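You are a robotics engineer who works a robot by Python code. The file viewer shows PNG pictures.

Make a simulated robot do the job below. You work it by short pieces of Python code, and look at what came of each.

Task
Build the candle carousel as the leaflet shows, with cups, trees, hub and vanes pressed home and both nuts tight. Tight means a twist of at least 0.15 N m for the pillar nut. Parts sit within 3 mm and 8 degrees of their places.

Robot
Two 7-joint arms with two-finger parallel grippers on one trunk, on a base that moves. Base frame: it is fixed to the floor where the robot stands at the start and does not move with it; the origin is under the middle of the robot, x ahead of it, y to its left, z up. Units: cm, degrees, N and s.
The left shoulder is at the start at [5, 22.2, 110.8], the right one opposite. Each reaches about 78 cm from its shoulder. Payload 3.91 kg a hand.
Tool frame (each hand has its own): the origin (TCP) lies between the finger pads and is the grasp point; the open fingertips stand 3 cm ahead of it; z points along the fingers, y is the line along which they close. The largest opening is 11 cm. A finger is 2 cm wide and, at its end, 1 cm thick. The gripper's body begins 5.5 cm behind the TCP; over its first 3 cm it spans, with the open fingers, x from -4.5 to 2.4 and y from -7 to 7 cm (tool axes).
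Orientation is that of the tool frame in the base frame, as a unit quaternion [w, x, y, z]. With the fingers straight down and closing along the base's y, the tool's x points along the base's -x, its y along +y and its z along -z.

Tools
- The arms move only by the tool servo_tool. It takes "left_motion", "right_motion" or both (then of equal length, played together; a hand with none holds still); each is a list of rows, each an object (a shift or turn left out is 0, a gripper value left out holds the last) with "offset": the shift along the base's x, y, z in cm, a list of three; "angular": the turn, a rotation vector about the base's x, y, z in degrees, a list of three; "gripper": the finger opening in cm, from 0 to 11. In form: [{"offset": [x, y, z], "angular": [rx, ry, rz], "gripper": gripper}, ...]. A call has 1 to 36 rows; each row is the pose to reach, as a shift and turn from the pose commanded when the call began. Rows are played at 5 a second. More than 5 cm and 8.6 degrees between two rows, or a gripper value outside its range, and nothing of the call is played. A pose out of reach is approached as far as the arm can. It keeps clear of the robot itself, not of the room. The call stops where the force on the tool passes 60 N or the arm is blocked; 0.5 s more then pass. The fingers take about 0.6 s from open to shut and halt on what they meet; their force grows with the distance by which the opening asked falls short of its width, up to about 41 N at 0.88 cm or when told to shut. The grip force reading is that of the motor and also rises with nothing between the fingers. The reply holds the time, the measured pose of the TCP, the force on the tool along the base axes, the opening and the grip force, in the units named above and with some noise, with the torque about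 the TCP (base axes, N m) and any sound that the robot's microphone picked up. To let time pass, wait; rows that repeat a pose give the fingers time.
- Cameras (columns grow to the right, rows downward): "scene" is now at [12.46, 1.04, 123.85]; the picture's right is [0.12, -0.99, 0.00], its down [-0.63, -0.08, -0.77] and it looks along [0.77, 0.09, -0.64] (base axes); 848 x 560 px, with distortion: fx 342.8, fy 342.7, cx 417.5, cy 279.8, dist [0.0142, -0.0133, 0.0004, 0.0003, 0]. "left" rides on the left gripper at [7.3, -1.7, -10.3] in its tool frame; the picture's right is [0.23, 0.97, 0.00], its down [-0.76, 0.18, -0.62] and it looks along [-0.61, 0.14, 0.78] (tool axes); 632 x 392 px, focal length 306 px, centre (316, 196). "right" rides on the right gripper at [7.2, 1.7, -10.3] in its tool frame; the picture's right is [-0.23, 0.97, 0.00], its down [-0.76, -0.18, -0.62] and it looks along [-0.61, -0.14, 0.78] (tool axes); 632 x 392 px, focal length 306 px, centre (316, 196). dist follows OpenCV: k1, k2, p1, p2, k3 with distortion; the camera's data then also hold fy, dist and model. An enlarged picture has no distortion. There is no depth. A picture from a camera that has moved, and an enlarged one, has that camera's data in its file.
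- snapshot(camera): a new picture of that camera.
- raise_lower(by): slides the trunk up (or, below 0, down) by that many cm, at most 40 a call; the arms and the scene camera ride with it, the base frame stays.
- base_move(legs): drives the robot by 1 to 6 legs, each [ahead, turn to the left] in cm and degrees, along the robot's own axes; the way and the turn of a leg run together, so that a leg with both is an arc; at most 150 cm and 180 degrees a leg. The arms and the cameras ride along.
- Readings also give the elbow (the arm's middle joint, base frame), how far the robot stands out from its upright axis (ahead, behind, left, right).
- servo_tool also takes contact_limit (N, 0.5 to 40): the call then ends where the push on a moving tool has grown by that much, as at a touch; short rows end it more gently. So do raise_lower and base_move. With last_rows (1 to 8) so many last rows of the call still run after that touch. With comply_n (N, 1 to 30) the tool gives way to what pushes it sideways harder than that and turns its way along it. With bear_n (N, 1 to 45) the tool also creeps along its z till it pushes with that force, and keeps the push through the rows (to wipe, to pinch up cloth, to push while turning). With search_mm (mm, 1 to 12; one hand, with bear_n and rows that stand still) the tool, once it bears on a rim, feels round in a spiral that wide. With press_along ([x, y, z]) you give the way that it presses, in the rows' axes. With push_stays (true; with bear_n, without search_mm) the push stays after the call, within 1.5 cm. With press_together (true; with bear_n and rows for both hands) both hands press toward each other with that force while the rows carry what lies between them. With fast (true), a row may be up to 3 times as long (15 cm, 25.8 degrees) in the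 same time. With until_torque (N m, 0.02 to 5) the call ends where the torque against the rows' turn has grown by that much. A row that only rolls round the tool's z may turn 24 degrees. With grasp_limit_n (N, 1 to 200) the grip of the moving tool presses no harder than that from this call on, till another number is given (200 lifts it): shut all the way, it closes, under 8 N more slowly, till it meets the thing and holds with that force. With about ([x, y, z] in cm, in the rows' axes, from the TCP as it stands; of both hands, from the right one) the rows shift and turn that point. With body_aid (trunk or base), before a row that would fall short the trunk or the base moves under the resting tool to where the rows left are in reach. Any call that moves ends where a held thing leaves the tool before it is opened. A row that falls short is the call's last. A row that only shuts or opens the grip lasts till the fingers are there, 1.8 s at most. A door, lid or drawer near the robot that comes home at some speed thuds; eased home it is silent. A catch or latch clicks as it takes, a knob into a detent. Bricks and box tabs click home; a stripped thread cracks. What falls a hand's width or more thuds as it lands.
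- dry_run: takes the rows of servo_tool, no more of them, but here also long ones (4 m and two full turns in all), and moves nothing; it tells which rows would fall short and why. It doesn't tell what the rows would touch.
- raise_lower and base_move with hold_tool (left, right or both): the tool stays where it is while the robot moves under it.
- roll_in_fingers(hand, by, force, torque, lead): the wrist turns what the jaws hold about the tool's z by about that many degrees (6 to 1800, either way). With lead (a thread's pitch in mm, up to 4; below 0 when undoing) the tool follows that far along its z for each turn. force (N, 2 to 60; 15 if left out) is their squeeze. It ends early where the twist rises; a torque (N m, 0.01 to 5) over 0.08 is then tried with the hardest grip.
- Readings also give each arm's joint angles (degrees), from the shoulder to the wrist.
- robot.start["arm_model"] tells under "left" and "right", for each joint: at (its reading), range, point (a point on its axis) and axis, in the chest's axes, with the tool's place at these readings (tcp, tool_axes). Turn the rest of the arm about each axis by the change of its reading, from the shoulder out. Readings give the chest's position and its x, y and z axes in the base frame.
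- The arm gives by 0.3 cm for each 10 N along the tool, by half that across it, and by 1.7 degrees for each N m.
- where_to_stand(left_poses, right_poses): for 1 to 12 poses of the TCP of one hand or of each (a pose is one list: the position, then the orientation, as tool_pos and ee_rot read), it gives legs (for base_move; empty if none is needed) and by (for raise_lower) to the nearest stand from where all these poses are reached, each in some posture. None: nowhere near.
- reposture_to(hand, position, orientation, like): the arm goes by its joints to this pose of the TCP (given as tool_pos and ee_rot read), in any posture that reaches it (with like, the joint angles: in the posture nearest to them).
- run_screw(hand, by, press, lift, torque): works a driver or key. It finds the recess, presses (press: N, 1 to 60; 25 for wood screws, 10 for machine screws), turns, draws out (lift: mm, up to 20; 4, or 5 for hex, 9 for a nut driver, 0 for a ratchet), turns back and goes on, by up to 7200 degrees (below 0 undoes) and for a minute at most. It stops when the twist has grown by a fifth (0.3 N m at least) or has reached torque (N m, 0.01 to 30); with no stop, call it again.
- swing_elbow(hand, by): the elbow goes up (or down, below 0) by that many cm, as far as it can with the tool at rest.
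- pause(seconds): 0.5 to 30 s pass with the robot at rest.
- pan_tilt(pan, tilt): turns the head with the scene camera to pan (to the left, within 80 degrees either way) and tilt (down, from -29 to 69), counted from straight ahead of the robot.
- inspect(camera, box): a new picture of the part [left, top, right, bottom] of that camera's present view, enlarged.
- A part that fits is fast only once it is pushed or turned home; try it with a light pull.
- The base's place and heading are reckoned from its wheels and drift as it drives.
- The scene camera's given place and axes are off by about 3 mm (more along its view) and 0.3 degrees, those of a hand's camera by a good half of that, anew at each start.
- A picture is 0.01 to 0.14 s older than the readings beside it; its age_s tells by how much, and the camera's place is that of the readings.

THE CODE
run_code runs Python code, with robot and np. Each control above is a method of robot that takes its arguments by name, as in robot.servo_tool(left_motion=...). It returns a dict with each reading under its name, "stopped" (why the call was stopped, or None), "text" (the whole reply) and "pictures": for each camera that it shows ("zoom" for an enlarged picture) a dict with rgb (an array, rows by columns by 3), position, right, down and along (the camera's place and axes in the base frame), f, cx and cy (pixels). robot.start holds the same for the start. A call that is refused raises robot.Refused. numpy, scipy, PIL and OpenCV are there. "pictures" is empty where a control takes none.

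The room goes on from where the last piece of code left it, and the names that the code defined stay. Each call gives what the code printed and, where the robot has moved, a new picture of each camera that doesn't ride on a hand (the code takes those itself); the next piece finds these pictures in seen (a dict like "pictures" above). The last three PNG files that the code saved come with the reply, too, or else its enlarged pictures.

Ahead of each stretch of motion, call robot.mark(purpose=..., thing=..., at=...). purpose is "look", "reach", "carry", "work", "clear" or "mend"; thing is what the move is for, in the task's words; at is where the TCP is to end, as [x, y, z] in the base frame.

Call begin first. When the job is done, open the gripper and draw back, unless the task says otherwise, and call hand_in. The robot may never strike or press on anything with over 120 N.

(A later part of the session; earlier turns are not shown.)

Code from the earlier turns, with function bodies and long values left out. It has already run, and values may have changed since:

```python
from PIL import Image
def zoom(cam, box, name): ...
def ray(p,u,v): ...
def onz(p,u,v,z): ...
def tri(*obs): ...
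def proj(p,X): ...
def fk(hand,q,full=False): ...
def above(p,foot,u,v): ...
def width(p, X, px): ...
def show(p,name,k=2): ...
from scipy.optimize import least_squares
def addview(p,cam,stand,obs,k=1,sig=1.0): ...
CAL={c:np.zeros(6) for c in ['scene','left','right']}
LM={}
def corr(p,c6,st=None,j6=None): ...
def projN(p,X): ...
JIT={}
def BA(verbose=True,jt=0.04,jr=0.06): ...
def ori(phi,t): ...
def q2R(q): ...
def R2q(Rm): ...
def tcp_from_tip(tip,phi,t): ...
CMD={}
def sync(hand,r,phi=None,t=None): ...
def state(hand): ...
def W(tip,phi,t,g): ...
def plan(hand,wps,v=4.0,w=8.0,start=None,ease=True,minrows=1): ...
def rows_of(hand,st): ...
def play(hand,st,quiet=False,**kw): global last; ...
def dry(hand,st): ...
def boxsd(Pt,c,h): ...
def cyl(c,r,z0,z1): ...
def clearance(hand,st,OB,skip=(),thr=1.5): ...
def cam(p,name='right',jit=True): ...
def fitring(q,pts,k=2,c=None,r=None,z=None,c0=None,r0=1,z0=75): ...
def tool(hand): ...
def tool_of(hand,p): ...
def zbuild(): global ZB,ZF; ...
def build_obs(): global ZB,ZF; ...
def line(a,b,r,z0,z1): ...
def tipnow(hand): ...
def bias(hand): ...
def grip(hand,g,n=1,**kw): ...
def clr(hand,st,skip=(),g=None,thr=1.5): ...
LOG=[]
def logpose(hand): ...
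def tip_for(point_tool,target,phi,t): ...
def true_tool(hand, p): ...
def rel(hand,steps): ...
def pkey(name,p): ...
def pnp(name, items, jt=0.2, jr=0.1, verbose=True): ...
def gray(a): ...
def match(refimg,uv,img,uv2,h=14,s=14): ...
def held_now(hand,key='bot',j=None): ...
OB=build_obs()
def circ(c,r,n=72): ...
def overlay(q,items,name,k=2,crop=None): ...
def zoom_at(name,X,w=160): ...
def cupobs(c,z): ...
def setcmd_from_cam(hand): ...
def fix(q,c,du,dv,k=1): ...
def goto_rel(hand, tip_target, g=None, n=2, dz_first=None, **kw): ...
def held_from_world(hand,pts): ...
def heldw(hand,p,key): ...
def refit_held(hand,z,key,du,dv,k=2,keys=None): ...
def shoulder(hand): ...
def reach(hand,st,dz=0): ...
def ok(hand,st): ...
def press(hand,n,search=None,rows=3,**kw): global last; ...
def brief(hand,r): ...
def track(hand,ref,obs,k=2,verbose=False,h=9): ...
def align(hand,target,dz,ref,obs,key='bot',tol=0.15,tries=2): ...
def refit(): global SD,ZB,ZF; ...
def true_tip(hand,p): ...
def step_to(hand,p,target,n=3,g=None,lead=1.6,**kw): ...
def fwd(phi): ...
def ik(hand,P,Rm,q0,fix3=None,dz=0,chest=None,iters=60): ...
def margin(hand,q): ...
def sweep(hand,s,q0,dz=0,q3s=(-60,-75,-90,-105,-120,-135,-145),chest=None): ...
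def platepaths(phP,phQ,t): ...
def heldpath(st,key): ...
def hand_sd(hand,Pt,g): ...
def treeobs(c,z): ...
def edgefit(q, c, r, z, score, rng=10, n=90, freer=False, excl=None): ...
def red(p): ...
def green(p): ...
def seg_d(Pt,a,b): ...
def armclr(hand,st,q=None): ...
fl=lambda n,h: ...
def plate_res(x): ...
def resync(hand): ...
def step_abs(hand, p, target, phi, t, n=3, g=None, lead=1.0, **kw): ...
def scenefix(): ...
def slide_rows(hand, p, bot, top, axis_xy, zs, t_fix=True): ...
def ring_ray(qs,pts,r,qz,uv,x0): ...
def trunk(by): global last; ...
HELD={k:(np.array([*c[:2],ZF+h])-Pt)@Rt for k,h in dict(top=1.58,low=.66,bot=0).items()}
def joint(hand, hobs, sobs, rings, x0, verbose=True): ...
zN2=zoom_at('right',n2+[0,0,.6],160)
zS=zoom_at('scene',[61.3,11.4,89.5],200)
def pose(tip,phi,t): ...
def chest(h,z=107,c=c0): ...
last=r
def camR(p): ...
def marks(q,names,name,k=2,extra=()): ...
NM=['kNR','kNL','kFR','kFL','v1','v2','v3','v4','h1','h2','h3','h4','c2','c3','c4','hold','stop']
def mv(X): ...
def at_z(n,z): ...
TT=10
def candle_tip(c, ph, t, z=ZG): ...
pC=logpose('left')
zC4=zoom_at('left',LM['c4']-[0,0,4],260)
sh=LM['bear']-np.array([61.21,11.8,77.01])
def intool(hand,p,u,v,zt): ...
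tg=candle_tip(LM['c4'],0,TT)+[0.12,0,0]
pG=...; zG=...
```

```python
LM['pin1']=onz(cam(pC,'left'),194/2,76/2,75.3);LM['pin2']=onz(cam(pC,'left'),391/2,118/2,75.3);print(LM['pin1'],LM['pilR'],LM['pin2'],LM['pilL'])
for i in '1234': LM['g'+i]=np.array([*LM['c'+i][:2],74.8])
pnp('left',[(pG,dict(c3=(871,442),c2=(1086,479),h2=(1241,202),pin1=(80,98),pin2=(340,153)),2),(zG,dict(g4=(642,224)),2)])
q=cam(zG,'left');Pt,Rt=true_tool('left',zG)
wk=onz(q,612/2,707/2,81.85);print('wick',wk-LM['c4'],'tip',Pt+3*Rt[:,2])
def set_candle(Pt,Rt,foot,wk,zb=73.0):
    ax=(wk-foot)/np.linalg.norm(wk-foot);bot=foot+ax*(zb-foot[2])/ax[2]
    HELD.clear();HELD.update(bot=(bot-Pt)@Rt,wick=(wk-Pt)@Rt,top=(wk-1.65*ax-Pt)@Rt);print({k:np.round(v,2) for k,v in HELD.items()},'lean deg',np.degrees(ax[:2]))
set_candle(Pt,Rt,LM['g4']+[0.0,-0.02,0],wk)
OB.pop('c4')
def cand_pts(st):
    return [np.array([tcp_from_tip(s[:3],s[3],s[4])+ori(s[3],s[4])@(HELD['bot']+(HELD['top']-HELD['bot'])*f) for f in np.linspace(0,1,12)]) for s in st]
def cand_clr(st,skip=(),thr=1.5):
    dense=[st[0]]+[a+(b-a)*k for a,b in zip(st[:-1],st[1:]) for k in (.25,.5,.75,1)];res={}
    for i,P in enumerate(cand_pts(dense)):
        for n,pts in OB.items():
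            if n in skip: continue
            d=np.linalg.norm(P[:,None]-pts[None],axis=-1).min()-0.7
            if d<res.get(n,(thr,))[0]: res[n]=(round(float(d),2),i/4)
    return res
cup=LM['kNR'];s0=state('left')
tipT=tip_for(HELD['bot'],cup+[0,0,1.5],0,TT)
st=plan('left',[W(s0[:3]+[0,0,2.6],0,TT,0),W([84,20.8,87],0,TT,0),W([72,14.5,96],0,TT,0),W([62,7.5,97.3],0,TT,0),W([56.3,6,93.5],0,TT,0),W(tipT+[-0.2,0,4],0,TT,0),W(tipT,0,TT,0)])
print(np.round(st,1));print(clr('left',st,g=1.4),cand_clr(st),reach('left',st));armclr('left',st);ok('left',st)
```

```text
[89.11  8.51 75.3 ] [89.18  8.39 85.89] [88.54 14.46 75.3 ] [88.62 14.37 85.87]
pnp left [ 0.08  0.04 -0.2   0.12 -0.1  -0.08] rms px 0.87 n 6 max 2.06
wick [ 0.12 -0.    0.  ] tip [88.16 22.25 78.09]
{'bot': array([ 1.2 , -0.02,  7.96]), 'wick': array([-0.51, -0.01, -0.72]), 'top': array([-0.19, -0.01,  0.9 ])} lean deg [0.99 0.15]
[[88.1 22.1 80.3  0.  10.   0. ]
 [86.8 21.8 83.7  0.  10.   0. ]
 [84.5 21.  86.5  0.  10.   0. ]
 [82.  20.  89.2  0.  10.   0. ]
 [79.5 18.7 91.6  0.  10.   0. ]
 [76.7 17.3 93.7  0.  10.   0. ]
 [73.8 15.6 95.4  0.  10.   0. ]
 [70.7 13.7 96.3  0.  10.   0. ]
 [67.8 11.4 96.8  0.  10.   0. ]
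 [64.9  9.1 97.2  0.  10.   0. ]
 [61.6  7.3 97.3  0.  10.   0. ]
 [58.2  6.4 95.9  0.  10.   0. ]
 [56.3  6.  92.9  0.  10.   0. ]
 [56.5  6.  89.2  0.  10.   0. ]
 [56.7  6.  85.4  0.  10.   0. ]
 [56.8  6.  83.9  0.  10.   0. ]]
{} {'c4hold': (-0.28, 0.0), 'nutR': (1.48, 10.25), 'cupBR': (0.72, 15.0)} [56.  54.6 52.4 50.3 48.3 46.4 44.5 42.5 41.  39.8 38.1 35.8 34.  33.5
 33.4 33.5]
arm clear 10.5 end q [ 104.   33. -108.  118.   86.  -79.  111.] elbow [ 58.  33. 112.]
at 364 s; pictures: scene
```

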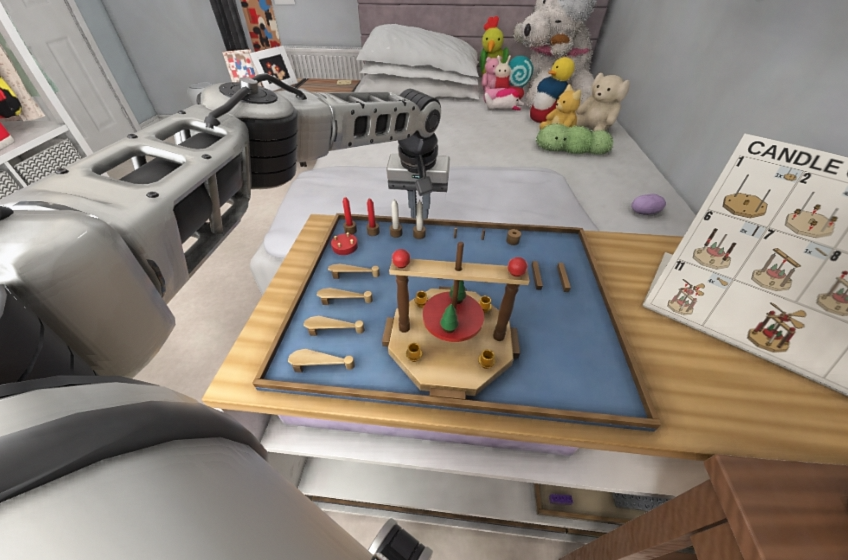

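```python
T2=10.7
tipT=tip_for(HELD['bot'],cup+[0,0,1.5],0,T2)
lift=rel('left',[[0,0,1.0],[0,0,3.0]])
st=np.vstack([lift,plan('left',[W([86.6,21.8,85],0,TT,0),W([73,15.5,96],0,TT,0),W([62,8.0,97.8],0,T2,0),W([56.3,6,93.5],0,T2,0),W(tipT+[-0.2,0,4],0,T2,0),W(tipT,0,T2,0)],start=lift[-1])])
print(clr('left',st,g=1.4),cand_clr(st))
robot.mark(purpose='carry',thing='white candle',at=tcp_from_tip(tipT-[0,0,2.7],0,T2).tolist())
play('left',st)
def look_cup(cup):
    global pH,zH,zS
    pH=logpose('left');marks(cam(pH,'left'),NM+['tN','bnL','bnR','oNL','oFL','oFR'],'a.png')
    zH=zoom_at('left',cup+[0,0,2.5],200)
    b=heldw('left',zH,'bot');overlay(cam(zH,'left'),[(cup,0.87,'red'),(b,0.7,'cyan'),(heldw('left',zH,'wick'),0.05,'red')],'b.png')
    zS=zoom_at('scene',cup+[0,0,3],120);overlay(cam(zS,'scene'),[(cup,0.87,'red'),(b,0.7,'cyan'),(heldw('left',zH,'wick'),0.05,'red')],'c.png')
look_cup(cup)
```

```text
{} {'c4hold': (-0.47, 0.5), 'cupBR': (0.72, 16.0)}
t 368.1 | pos [56.11, 5.89, 86.83] F [0.0, -1.1, -0.1] T [0.0, 0.04, 0.0] open 1.32 gf 12.4 q [105.1, 32.1, -109.4, 118.8, 85.9, -78.1, 112.3] cz 106.87
  cmd-meas [0.06 0.06 0.07] [-0.12 -0.03 -0.05]
vs cmd: read [-0.06 -0.06 -0.07] cam [ 0.02 -0.03 -0.11] fk [-0.1  -0.05 -0.18] rot cam [0.04 0.01 0.11]
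at 368 s; pictures: scene, a.png, b.png, c.png
```

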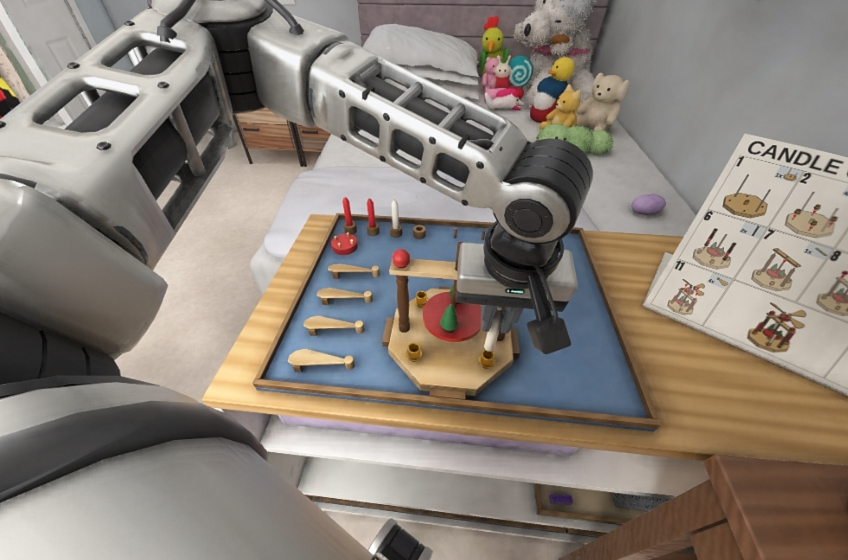

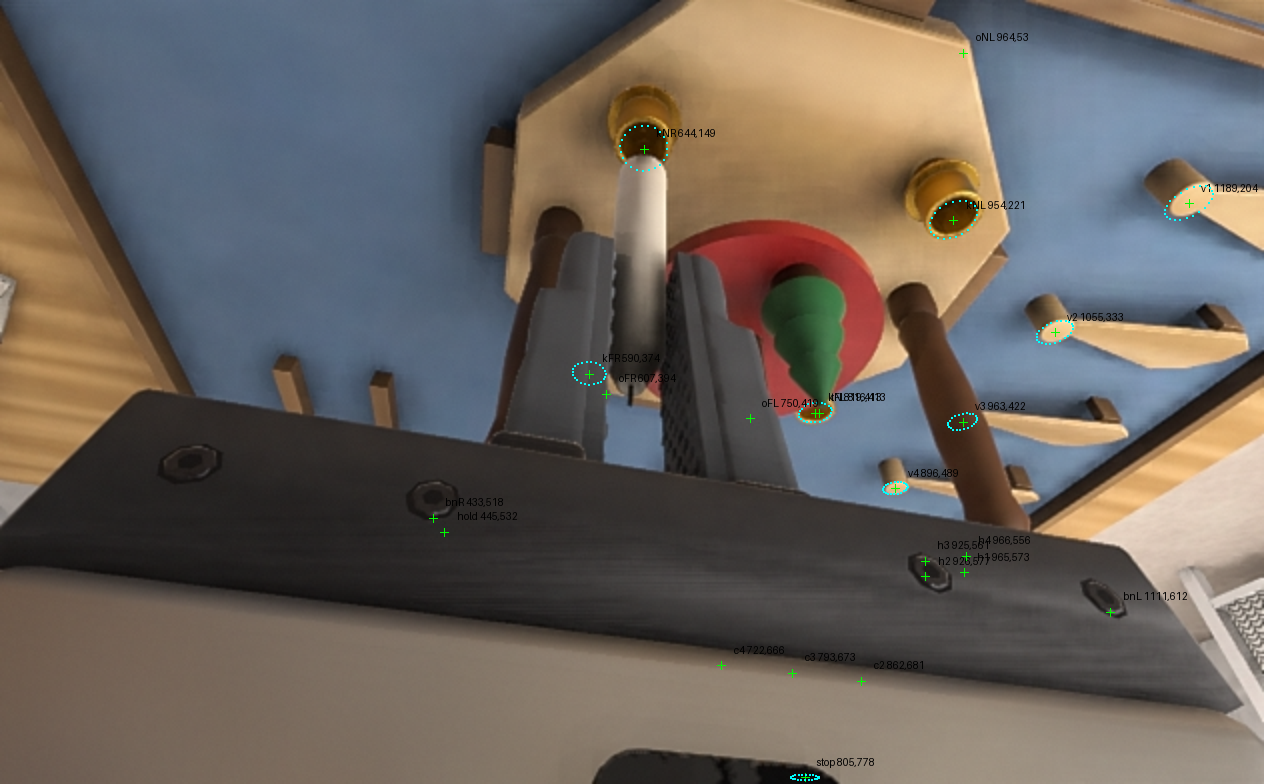

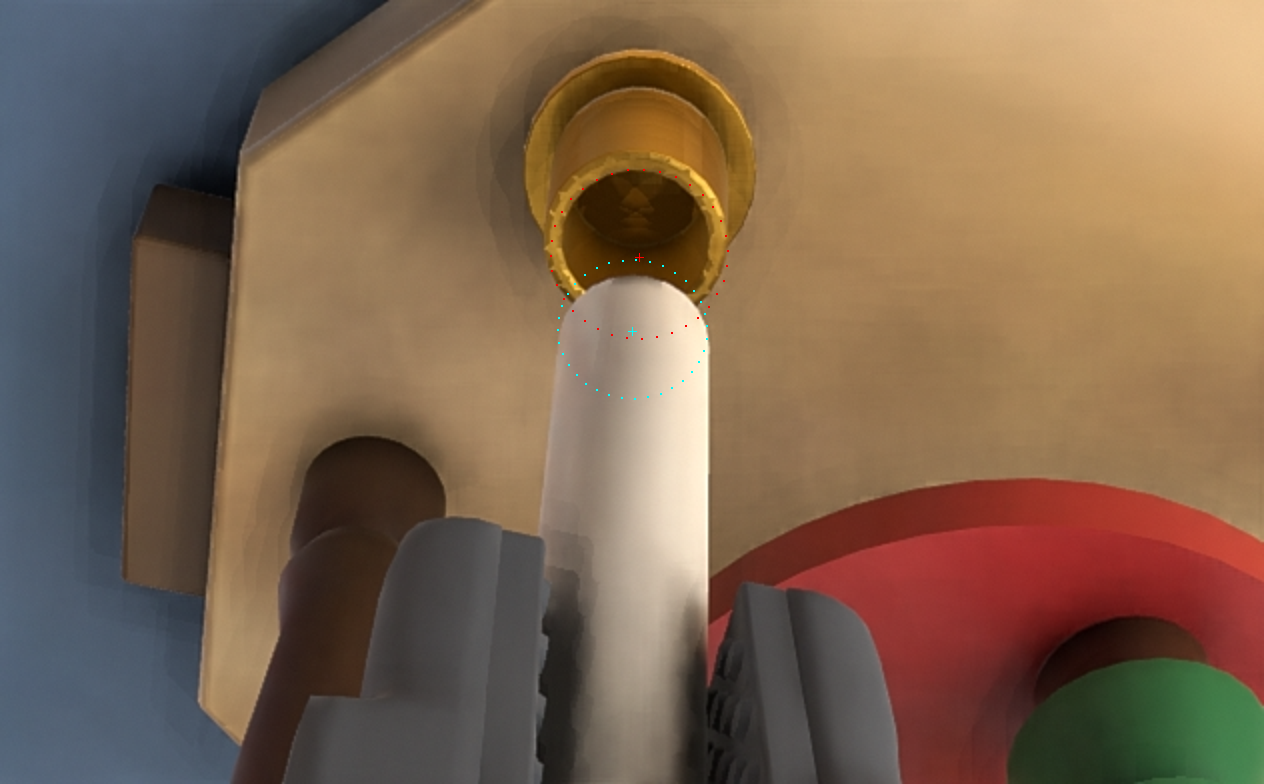

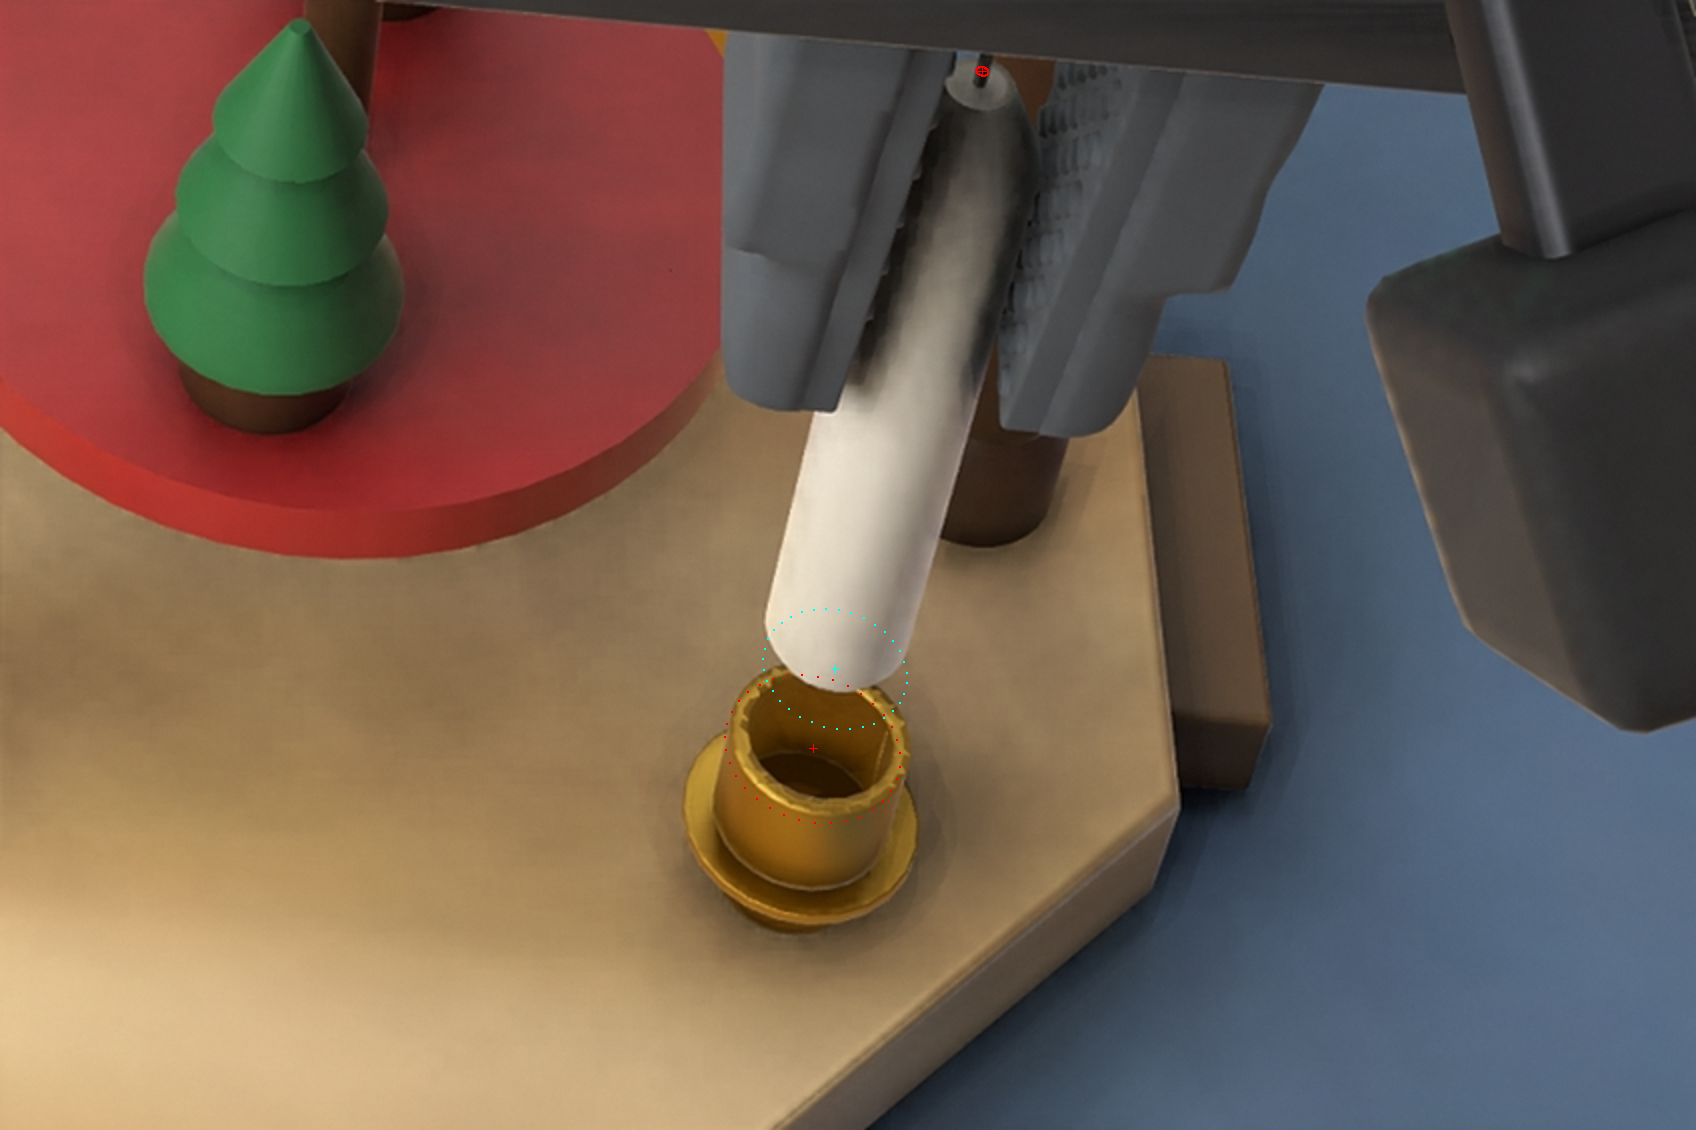

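```python
zL=robot.inspect(camera='left',box=[380,65,632,255])['pictures']['zoom'];marks(cam(zL,'left'),NM+['tN'],'a.png')
zL2=robot.inspect(camera='scene',box=[280,225,500,385])['pictures']['zoom'];marks(cam(zL2,'scene'),NM+['tN','bnL'],'b.png')
```

```text
at 368 s; pictures: a.png, b.png
```

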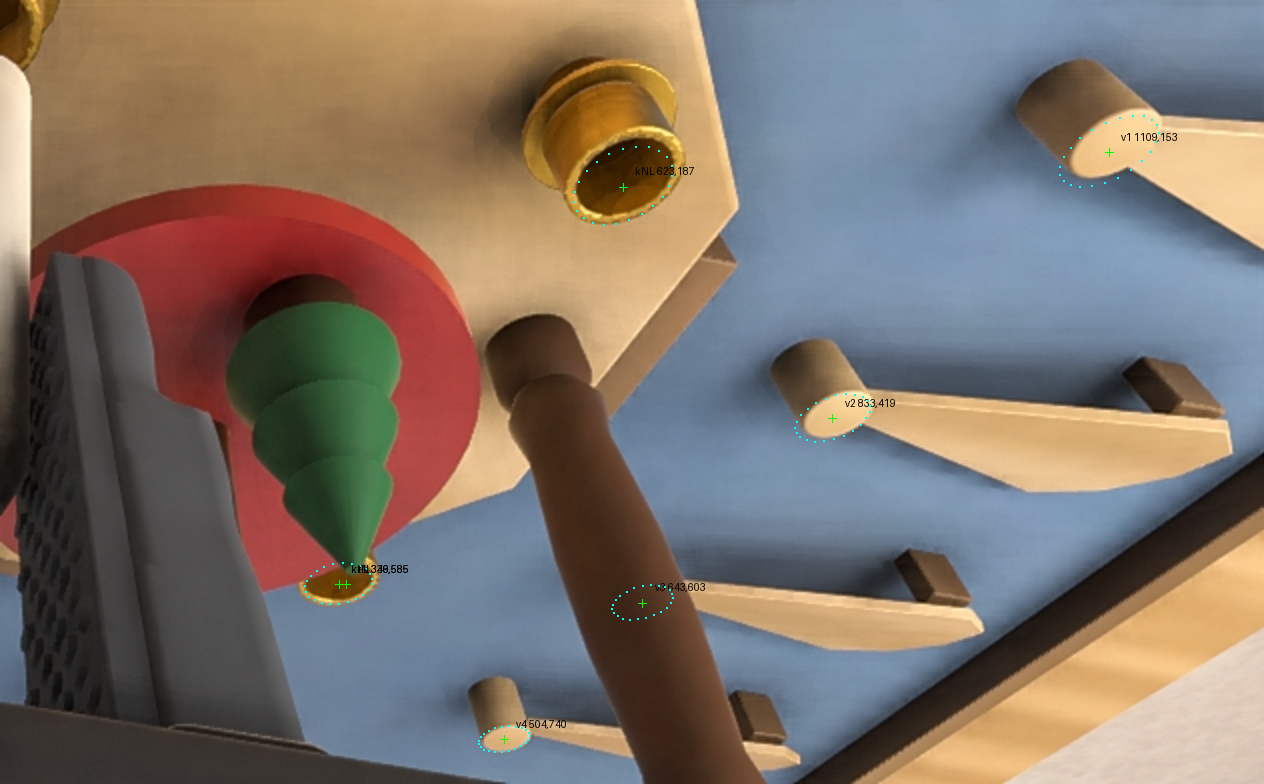

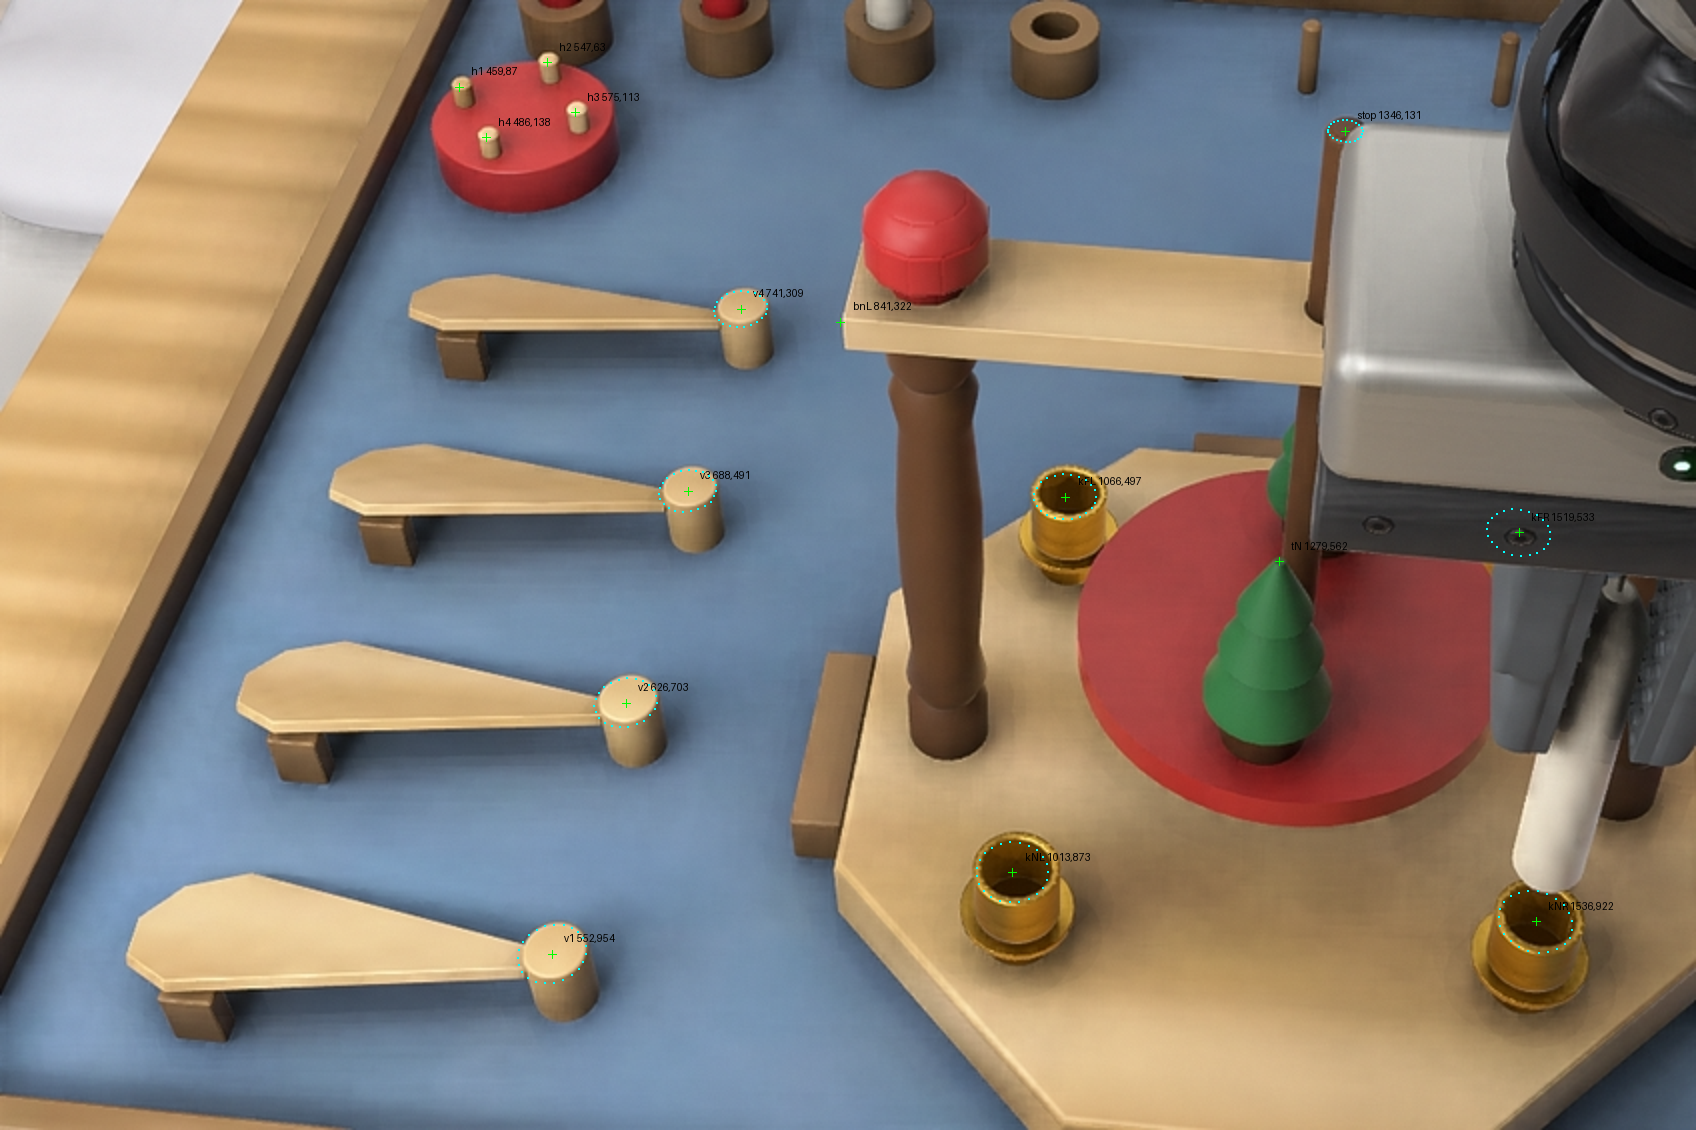

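```python
pnp('left',[(zL,dict(kNL=(624,175),v1=(1116,143),v2=(837,414),v4=(506,739),tN=(352,573),kFL=(340,582)),2),(zH,dict(kNR=(636,240)),2)])
pnp('scene',[(zL2,dict(kNL=(1017,868),v1=(555,951),v2=(628,700),v3=(690,488),v4=(743,306),kFL=(1070,493),tN=(1281,560),bnL=(843,320),h1=(461,85),h2=(548,61),h3=(577,110),h4=(488,135)),2),(zS,dict(kNR=(820,739)),2)],jt=0.15,jr=0.1)
def foot_slide(z,u,v,k=2):
    # slides HELD['bot'] along the candle's axis till its camera-side edge falls on (u,v)
    ax=HELD['wick']-HELD['bot'];ax/=np.linalg.norm(ax);Pt,Rt=true_tool('left',z);q=cam(z,'left');b0=HELD['bot'].copy()
    def edge(s):
        c=Pt+Rt@(b0+ax*s);P=projN(q,circ(c,0.68,72))*k;return P[P[:,1].argmin()]
    s=least_squares(lambda s:edge(s[0])[1]-v,[0.],diff_step=1e-2,x_scale=0.1).x[0] if False else min(np.arange(-1,1.5,0.01),key=lambda s:abs(edge(s)[1]-v))
    HELD['bot']=b0+ax*s;print('foot slid',s,'length',np.linalg.norm(HELD['wick']-HELD['bot']),'edge',edge(s))
foot_slide(zH,634,276)
b=heldw('left',zH,'bot');w=heldw('left',zH,'wick');print('foot-cup',b-cup,'lean',np.degrees((w-b)[:2]/(w-b)[2]))
print('cup by hand pic',onz(cam(zH,'left'),636/2,240/2,cup[2])-cup,'by scene',onz(cam(zS,'scene'),820/2,739/2,cup[2])-cup)
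overlay(cam(zH,'left'),[(cup,0.88,'red'),(b,0.68,'cyan')],'b.png');overlay(cam(zS,'scene'),[(cup,0.88,'red'),(b,0.68,'cyan'),(w,0.05,'red'),(w-(w-b)/np.linalg.norm(w-b)*.5,0.28,'lime')],'c.png')
```

```text
pnp left [ 0.26  0.09  0.02  0.01  0.27 -0.04] rms px 0.69 n 7 max 1.44
pnp scene [-0.01  0.02 -0.    0.07  0.09 -0.05] rms px 0.42 n 13 max 1.1
foot slid 0.2400000000000011 length 8.611344214747211 edge [633.01 275.92]
foot-cup [0.2  0.07 1.61] lean [0.71 0.07]
cup by hand pic [ 0.01 -0.    0.  ] by scene [ 0.01 -0.    0.  ]
at 368 s; pictures: b.png, c.png
```

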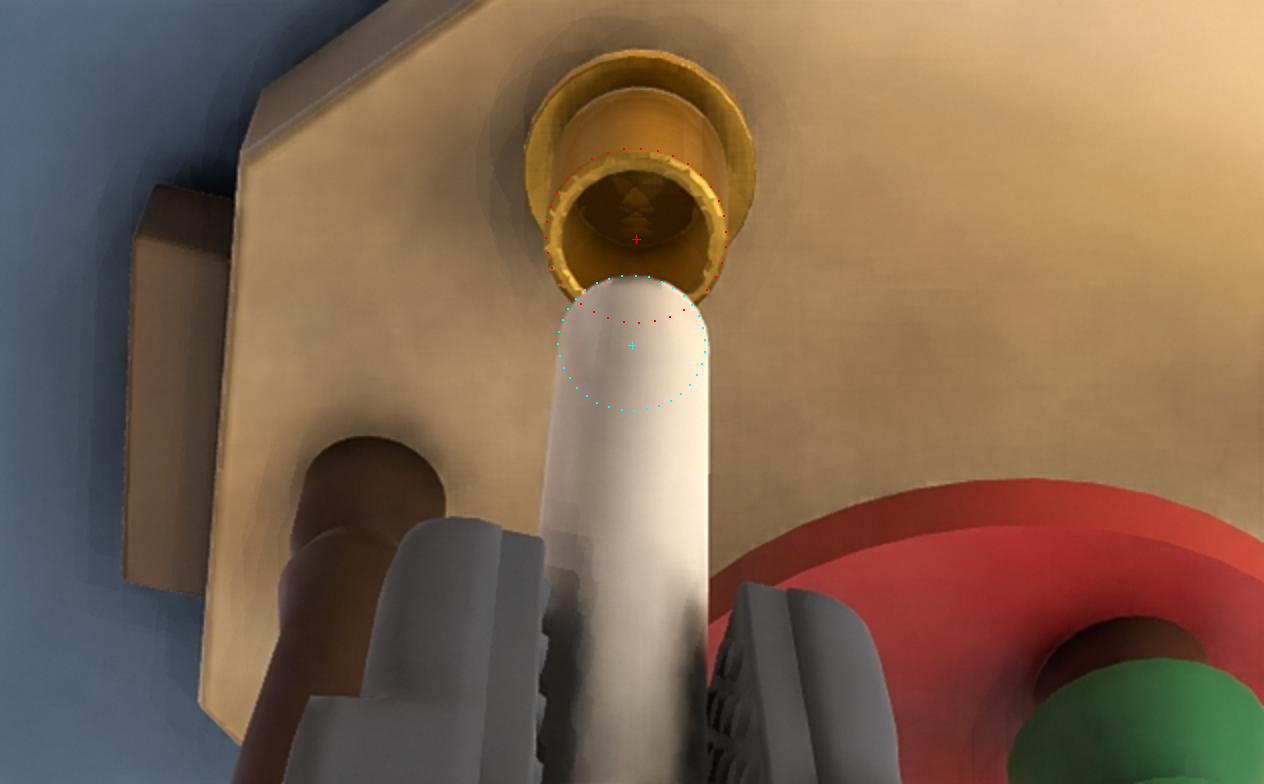

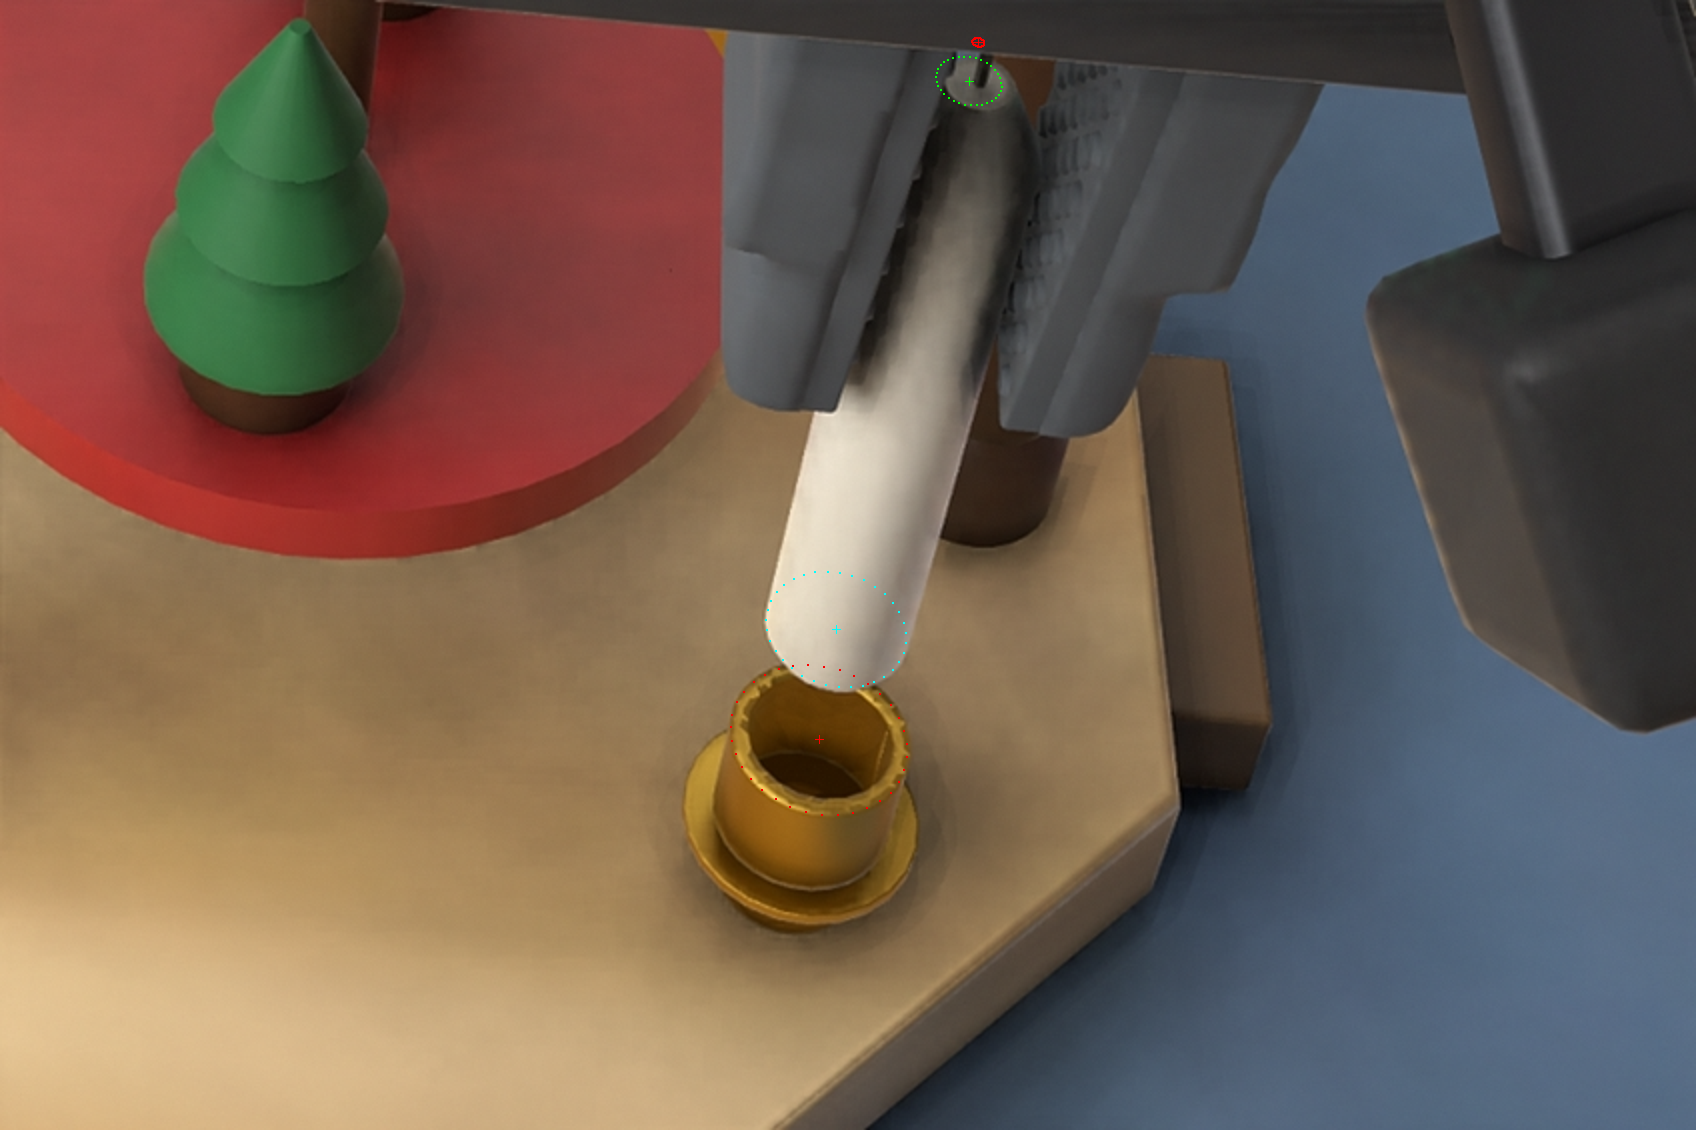

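```python
def lower_in(d,h,depth=1.5,lim=3):
    zs=[h*0.45,h-0.25,h+0.2]+list(np.arange(h+0.65,h+depth-0.1,0.45))+[h+depth]
    st=rel('left',[[d[0],d[1],-z] for z in zs]);z0=state('left')[2]
    play('left',st,contact_limit=lim)
    p=logpose('left');b=heldw('left',p,'bot');print('went down',z0-(LOG[-1]['read'][2]+LOG[-1]['fk'][2])/2-3*ori(*state('left')[3:5])[2,2],'foot',b-cup)
    return p
p=lower_in([-0.19,-0.06],1.61)
zH2=zoom_at('left',cup+[0,0,2.5],200);show(zH2,'b.png',2)
zS2=zoom_at('scene',cup+[0,0,3],120);show(zS2,'c.png',1)
```

```text
t 370.2 | pos [56.06, 5.9, 84.03] F [0.1, 0.7, -0.4] T [0.01, -0.01, 0.02] open 1.32 gf 12.4 q [102.4, 31.1, -112.3, 118.4, 81.8, -75.3, 114.1] cz 106.87
  >> ["stopped in row 6 (left hand): the force on the tool changed by as much as was asked; the commanded pose now lies on the row's line, as far along as the tool got"]
vs cmd: read [0. 0. 0.] cam [0.07 0.08 0.05] fk [-0.1  -0.03 -0.13] rot cam [ 0.   -0.01 -0.03]
went down 2.936347381285628 foot [-0.04  0.05 -1.08]
at 370 s; pictures: scene, b.png, c.png
```

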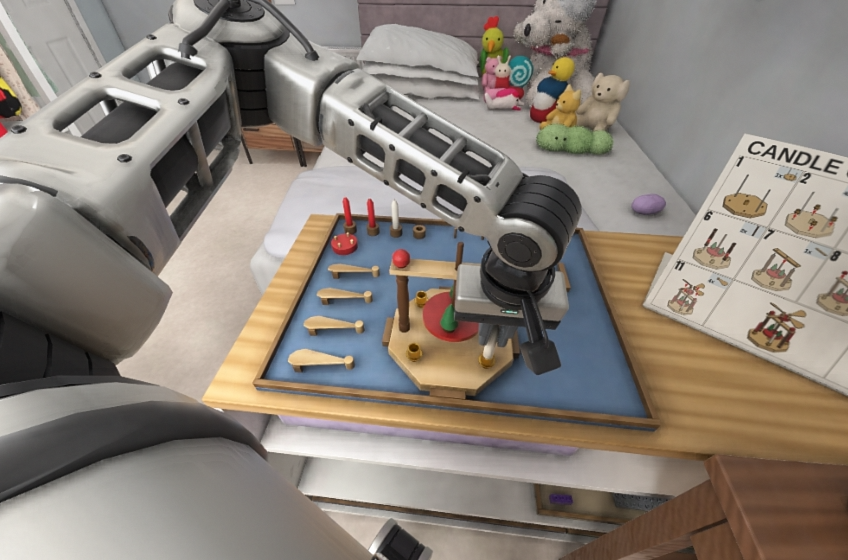

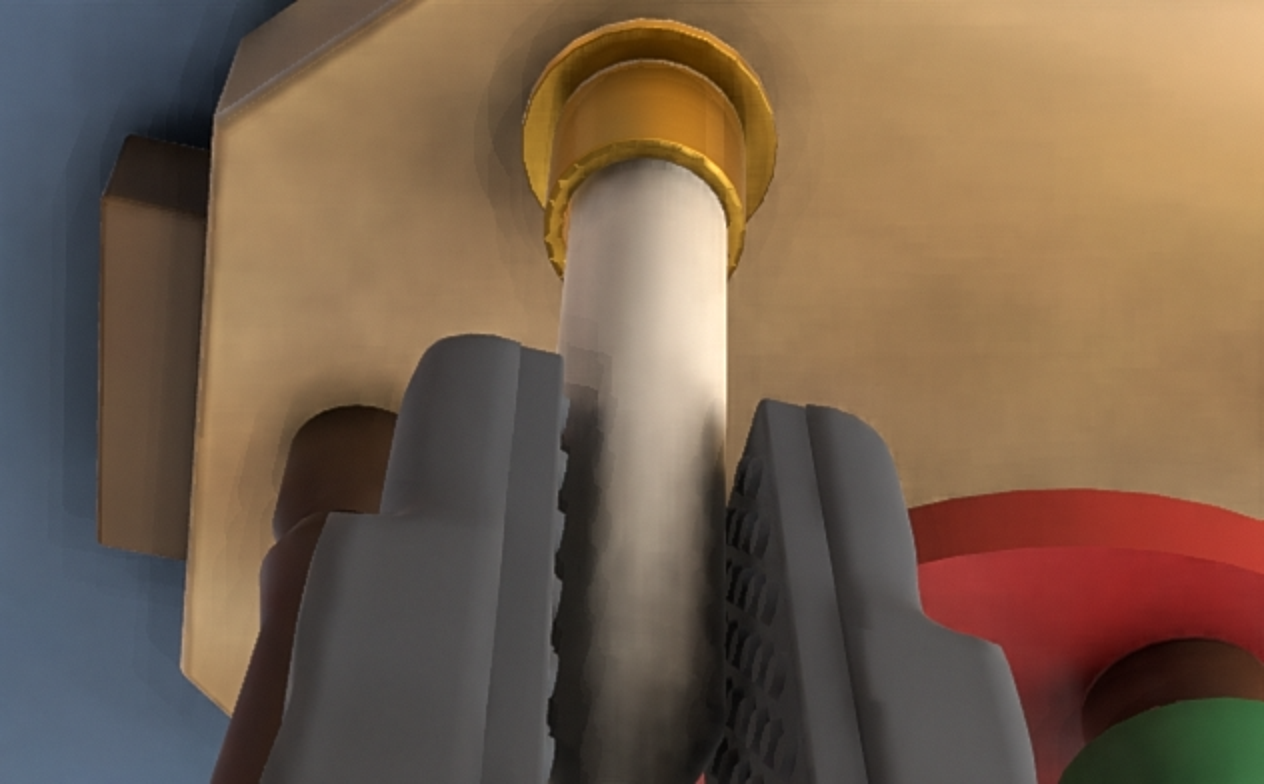

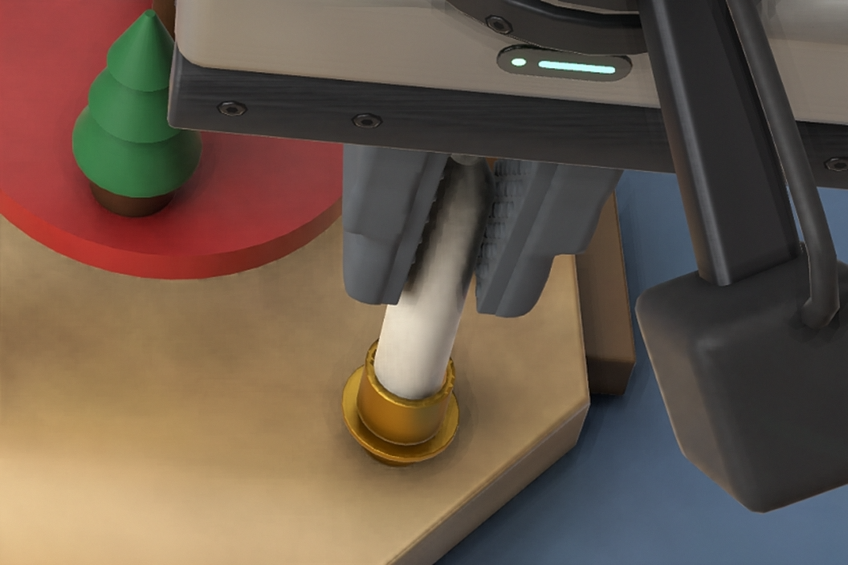

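```python
def resync2(hand):
    l=LOG[-1];CMD[hand]['P']=(l['read']*2+l['fk']+[0.08,0.02,0.12]+l['cam'])/4
resync2('left')
OB['cNR']=cyl(cup,0.7,76,84.5)
robot.mark(purpose='clear',thing='white candle',at=(CMD['left']['P']+[0,0,5]).tolist())
s0=state('left');op=s0.copy();op[5]=3.2
tg=candle_tip(LM['c1'],0,TT)+[0.12,0,0];hov=tg+[-1.0,0,5.0]
st=plan('left',[W(s0[:3]+[-0.5,0,5],0,T2,3.3),W([56.8,8,93.5],0,TT,3.4),W([62,14,96],0,TT,3.4),W([76,28,92],0,TT,3.4),W(hov,0,TT,3.4)],start=op)
print(clr('left',st),reach('left',st).max());armclr('left',st);ok('left',np.vstack([st,W(tg,0,TT,3.4)]))
grip('left',3.2,quiet=True)
robot.mark(purpose='reach',thing='red candle',at=tcp_from_tip(tg,0,TT).tolist())
play('left',st)
pC=logpose('left');marks(cam(pC,'left'),NM+['c1','g1','g2','g3','g4','pin1','pin2'],'a.png')
def look_cand(n):
    z=zoom_at('left',LM[n]-[0,0,4],280)
    cc=LM[n];overlay(cam(z,'left'),[(np.array([*cc[:2],74.8]),1.38,'yellow'),(np.array([*cc[:2],74.8]),0.7,'cyan'),(cc,0.05,'red')],'b.png');return z
zC1=look_cand('c1')
zS=zoom_at('scene',[58,11,81],170);show(zS,'c.png',1)
```

```text
{('cNR', 'finger'): (0.89, 0.3)} 53.7
arm clear 10.5 end q [  97.   57. -109.   55.   97.  -73.   24.] elbow [ 54.  45. 109.]
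t 374.5 | pos [85.03, 37.67, 86.03] F [-0.6, -0.8, -0.4] T [0.02, -0.03, 0.0] open 3.36 gf 0.0 q [96.9, 57.4, -107.7, 56.0, 96.0, -73.1, 24.2] cz 106.93
  cmd-meas [0.18 0.12 0.02] [ 0.29 -0.11  0.22]
vs cmd: read [-0.18 -0.12 -0.02] cam [-0.15 -0.06 -0.06] fk [-0.11 -0.03  0.14] rot cam [-0.23  0.09 -0.15]
at 374 s; pictures: scene, a.png, b.png, c.png
```

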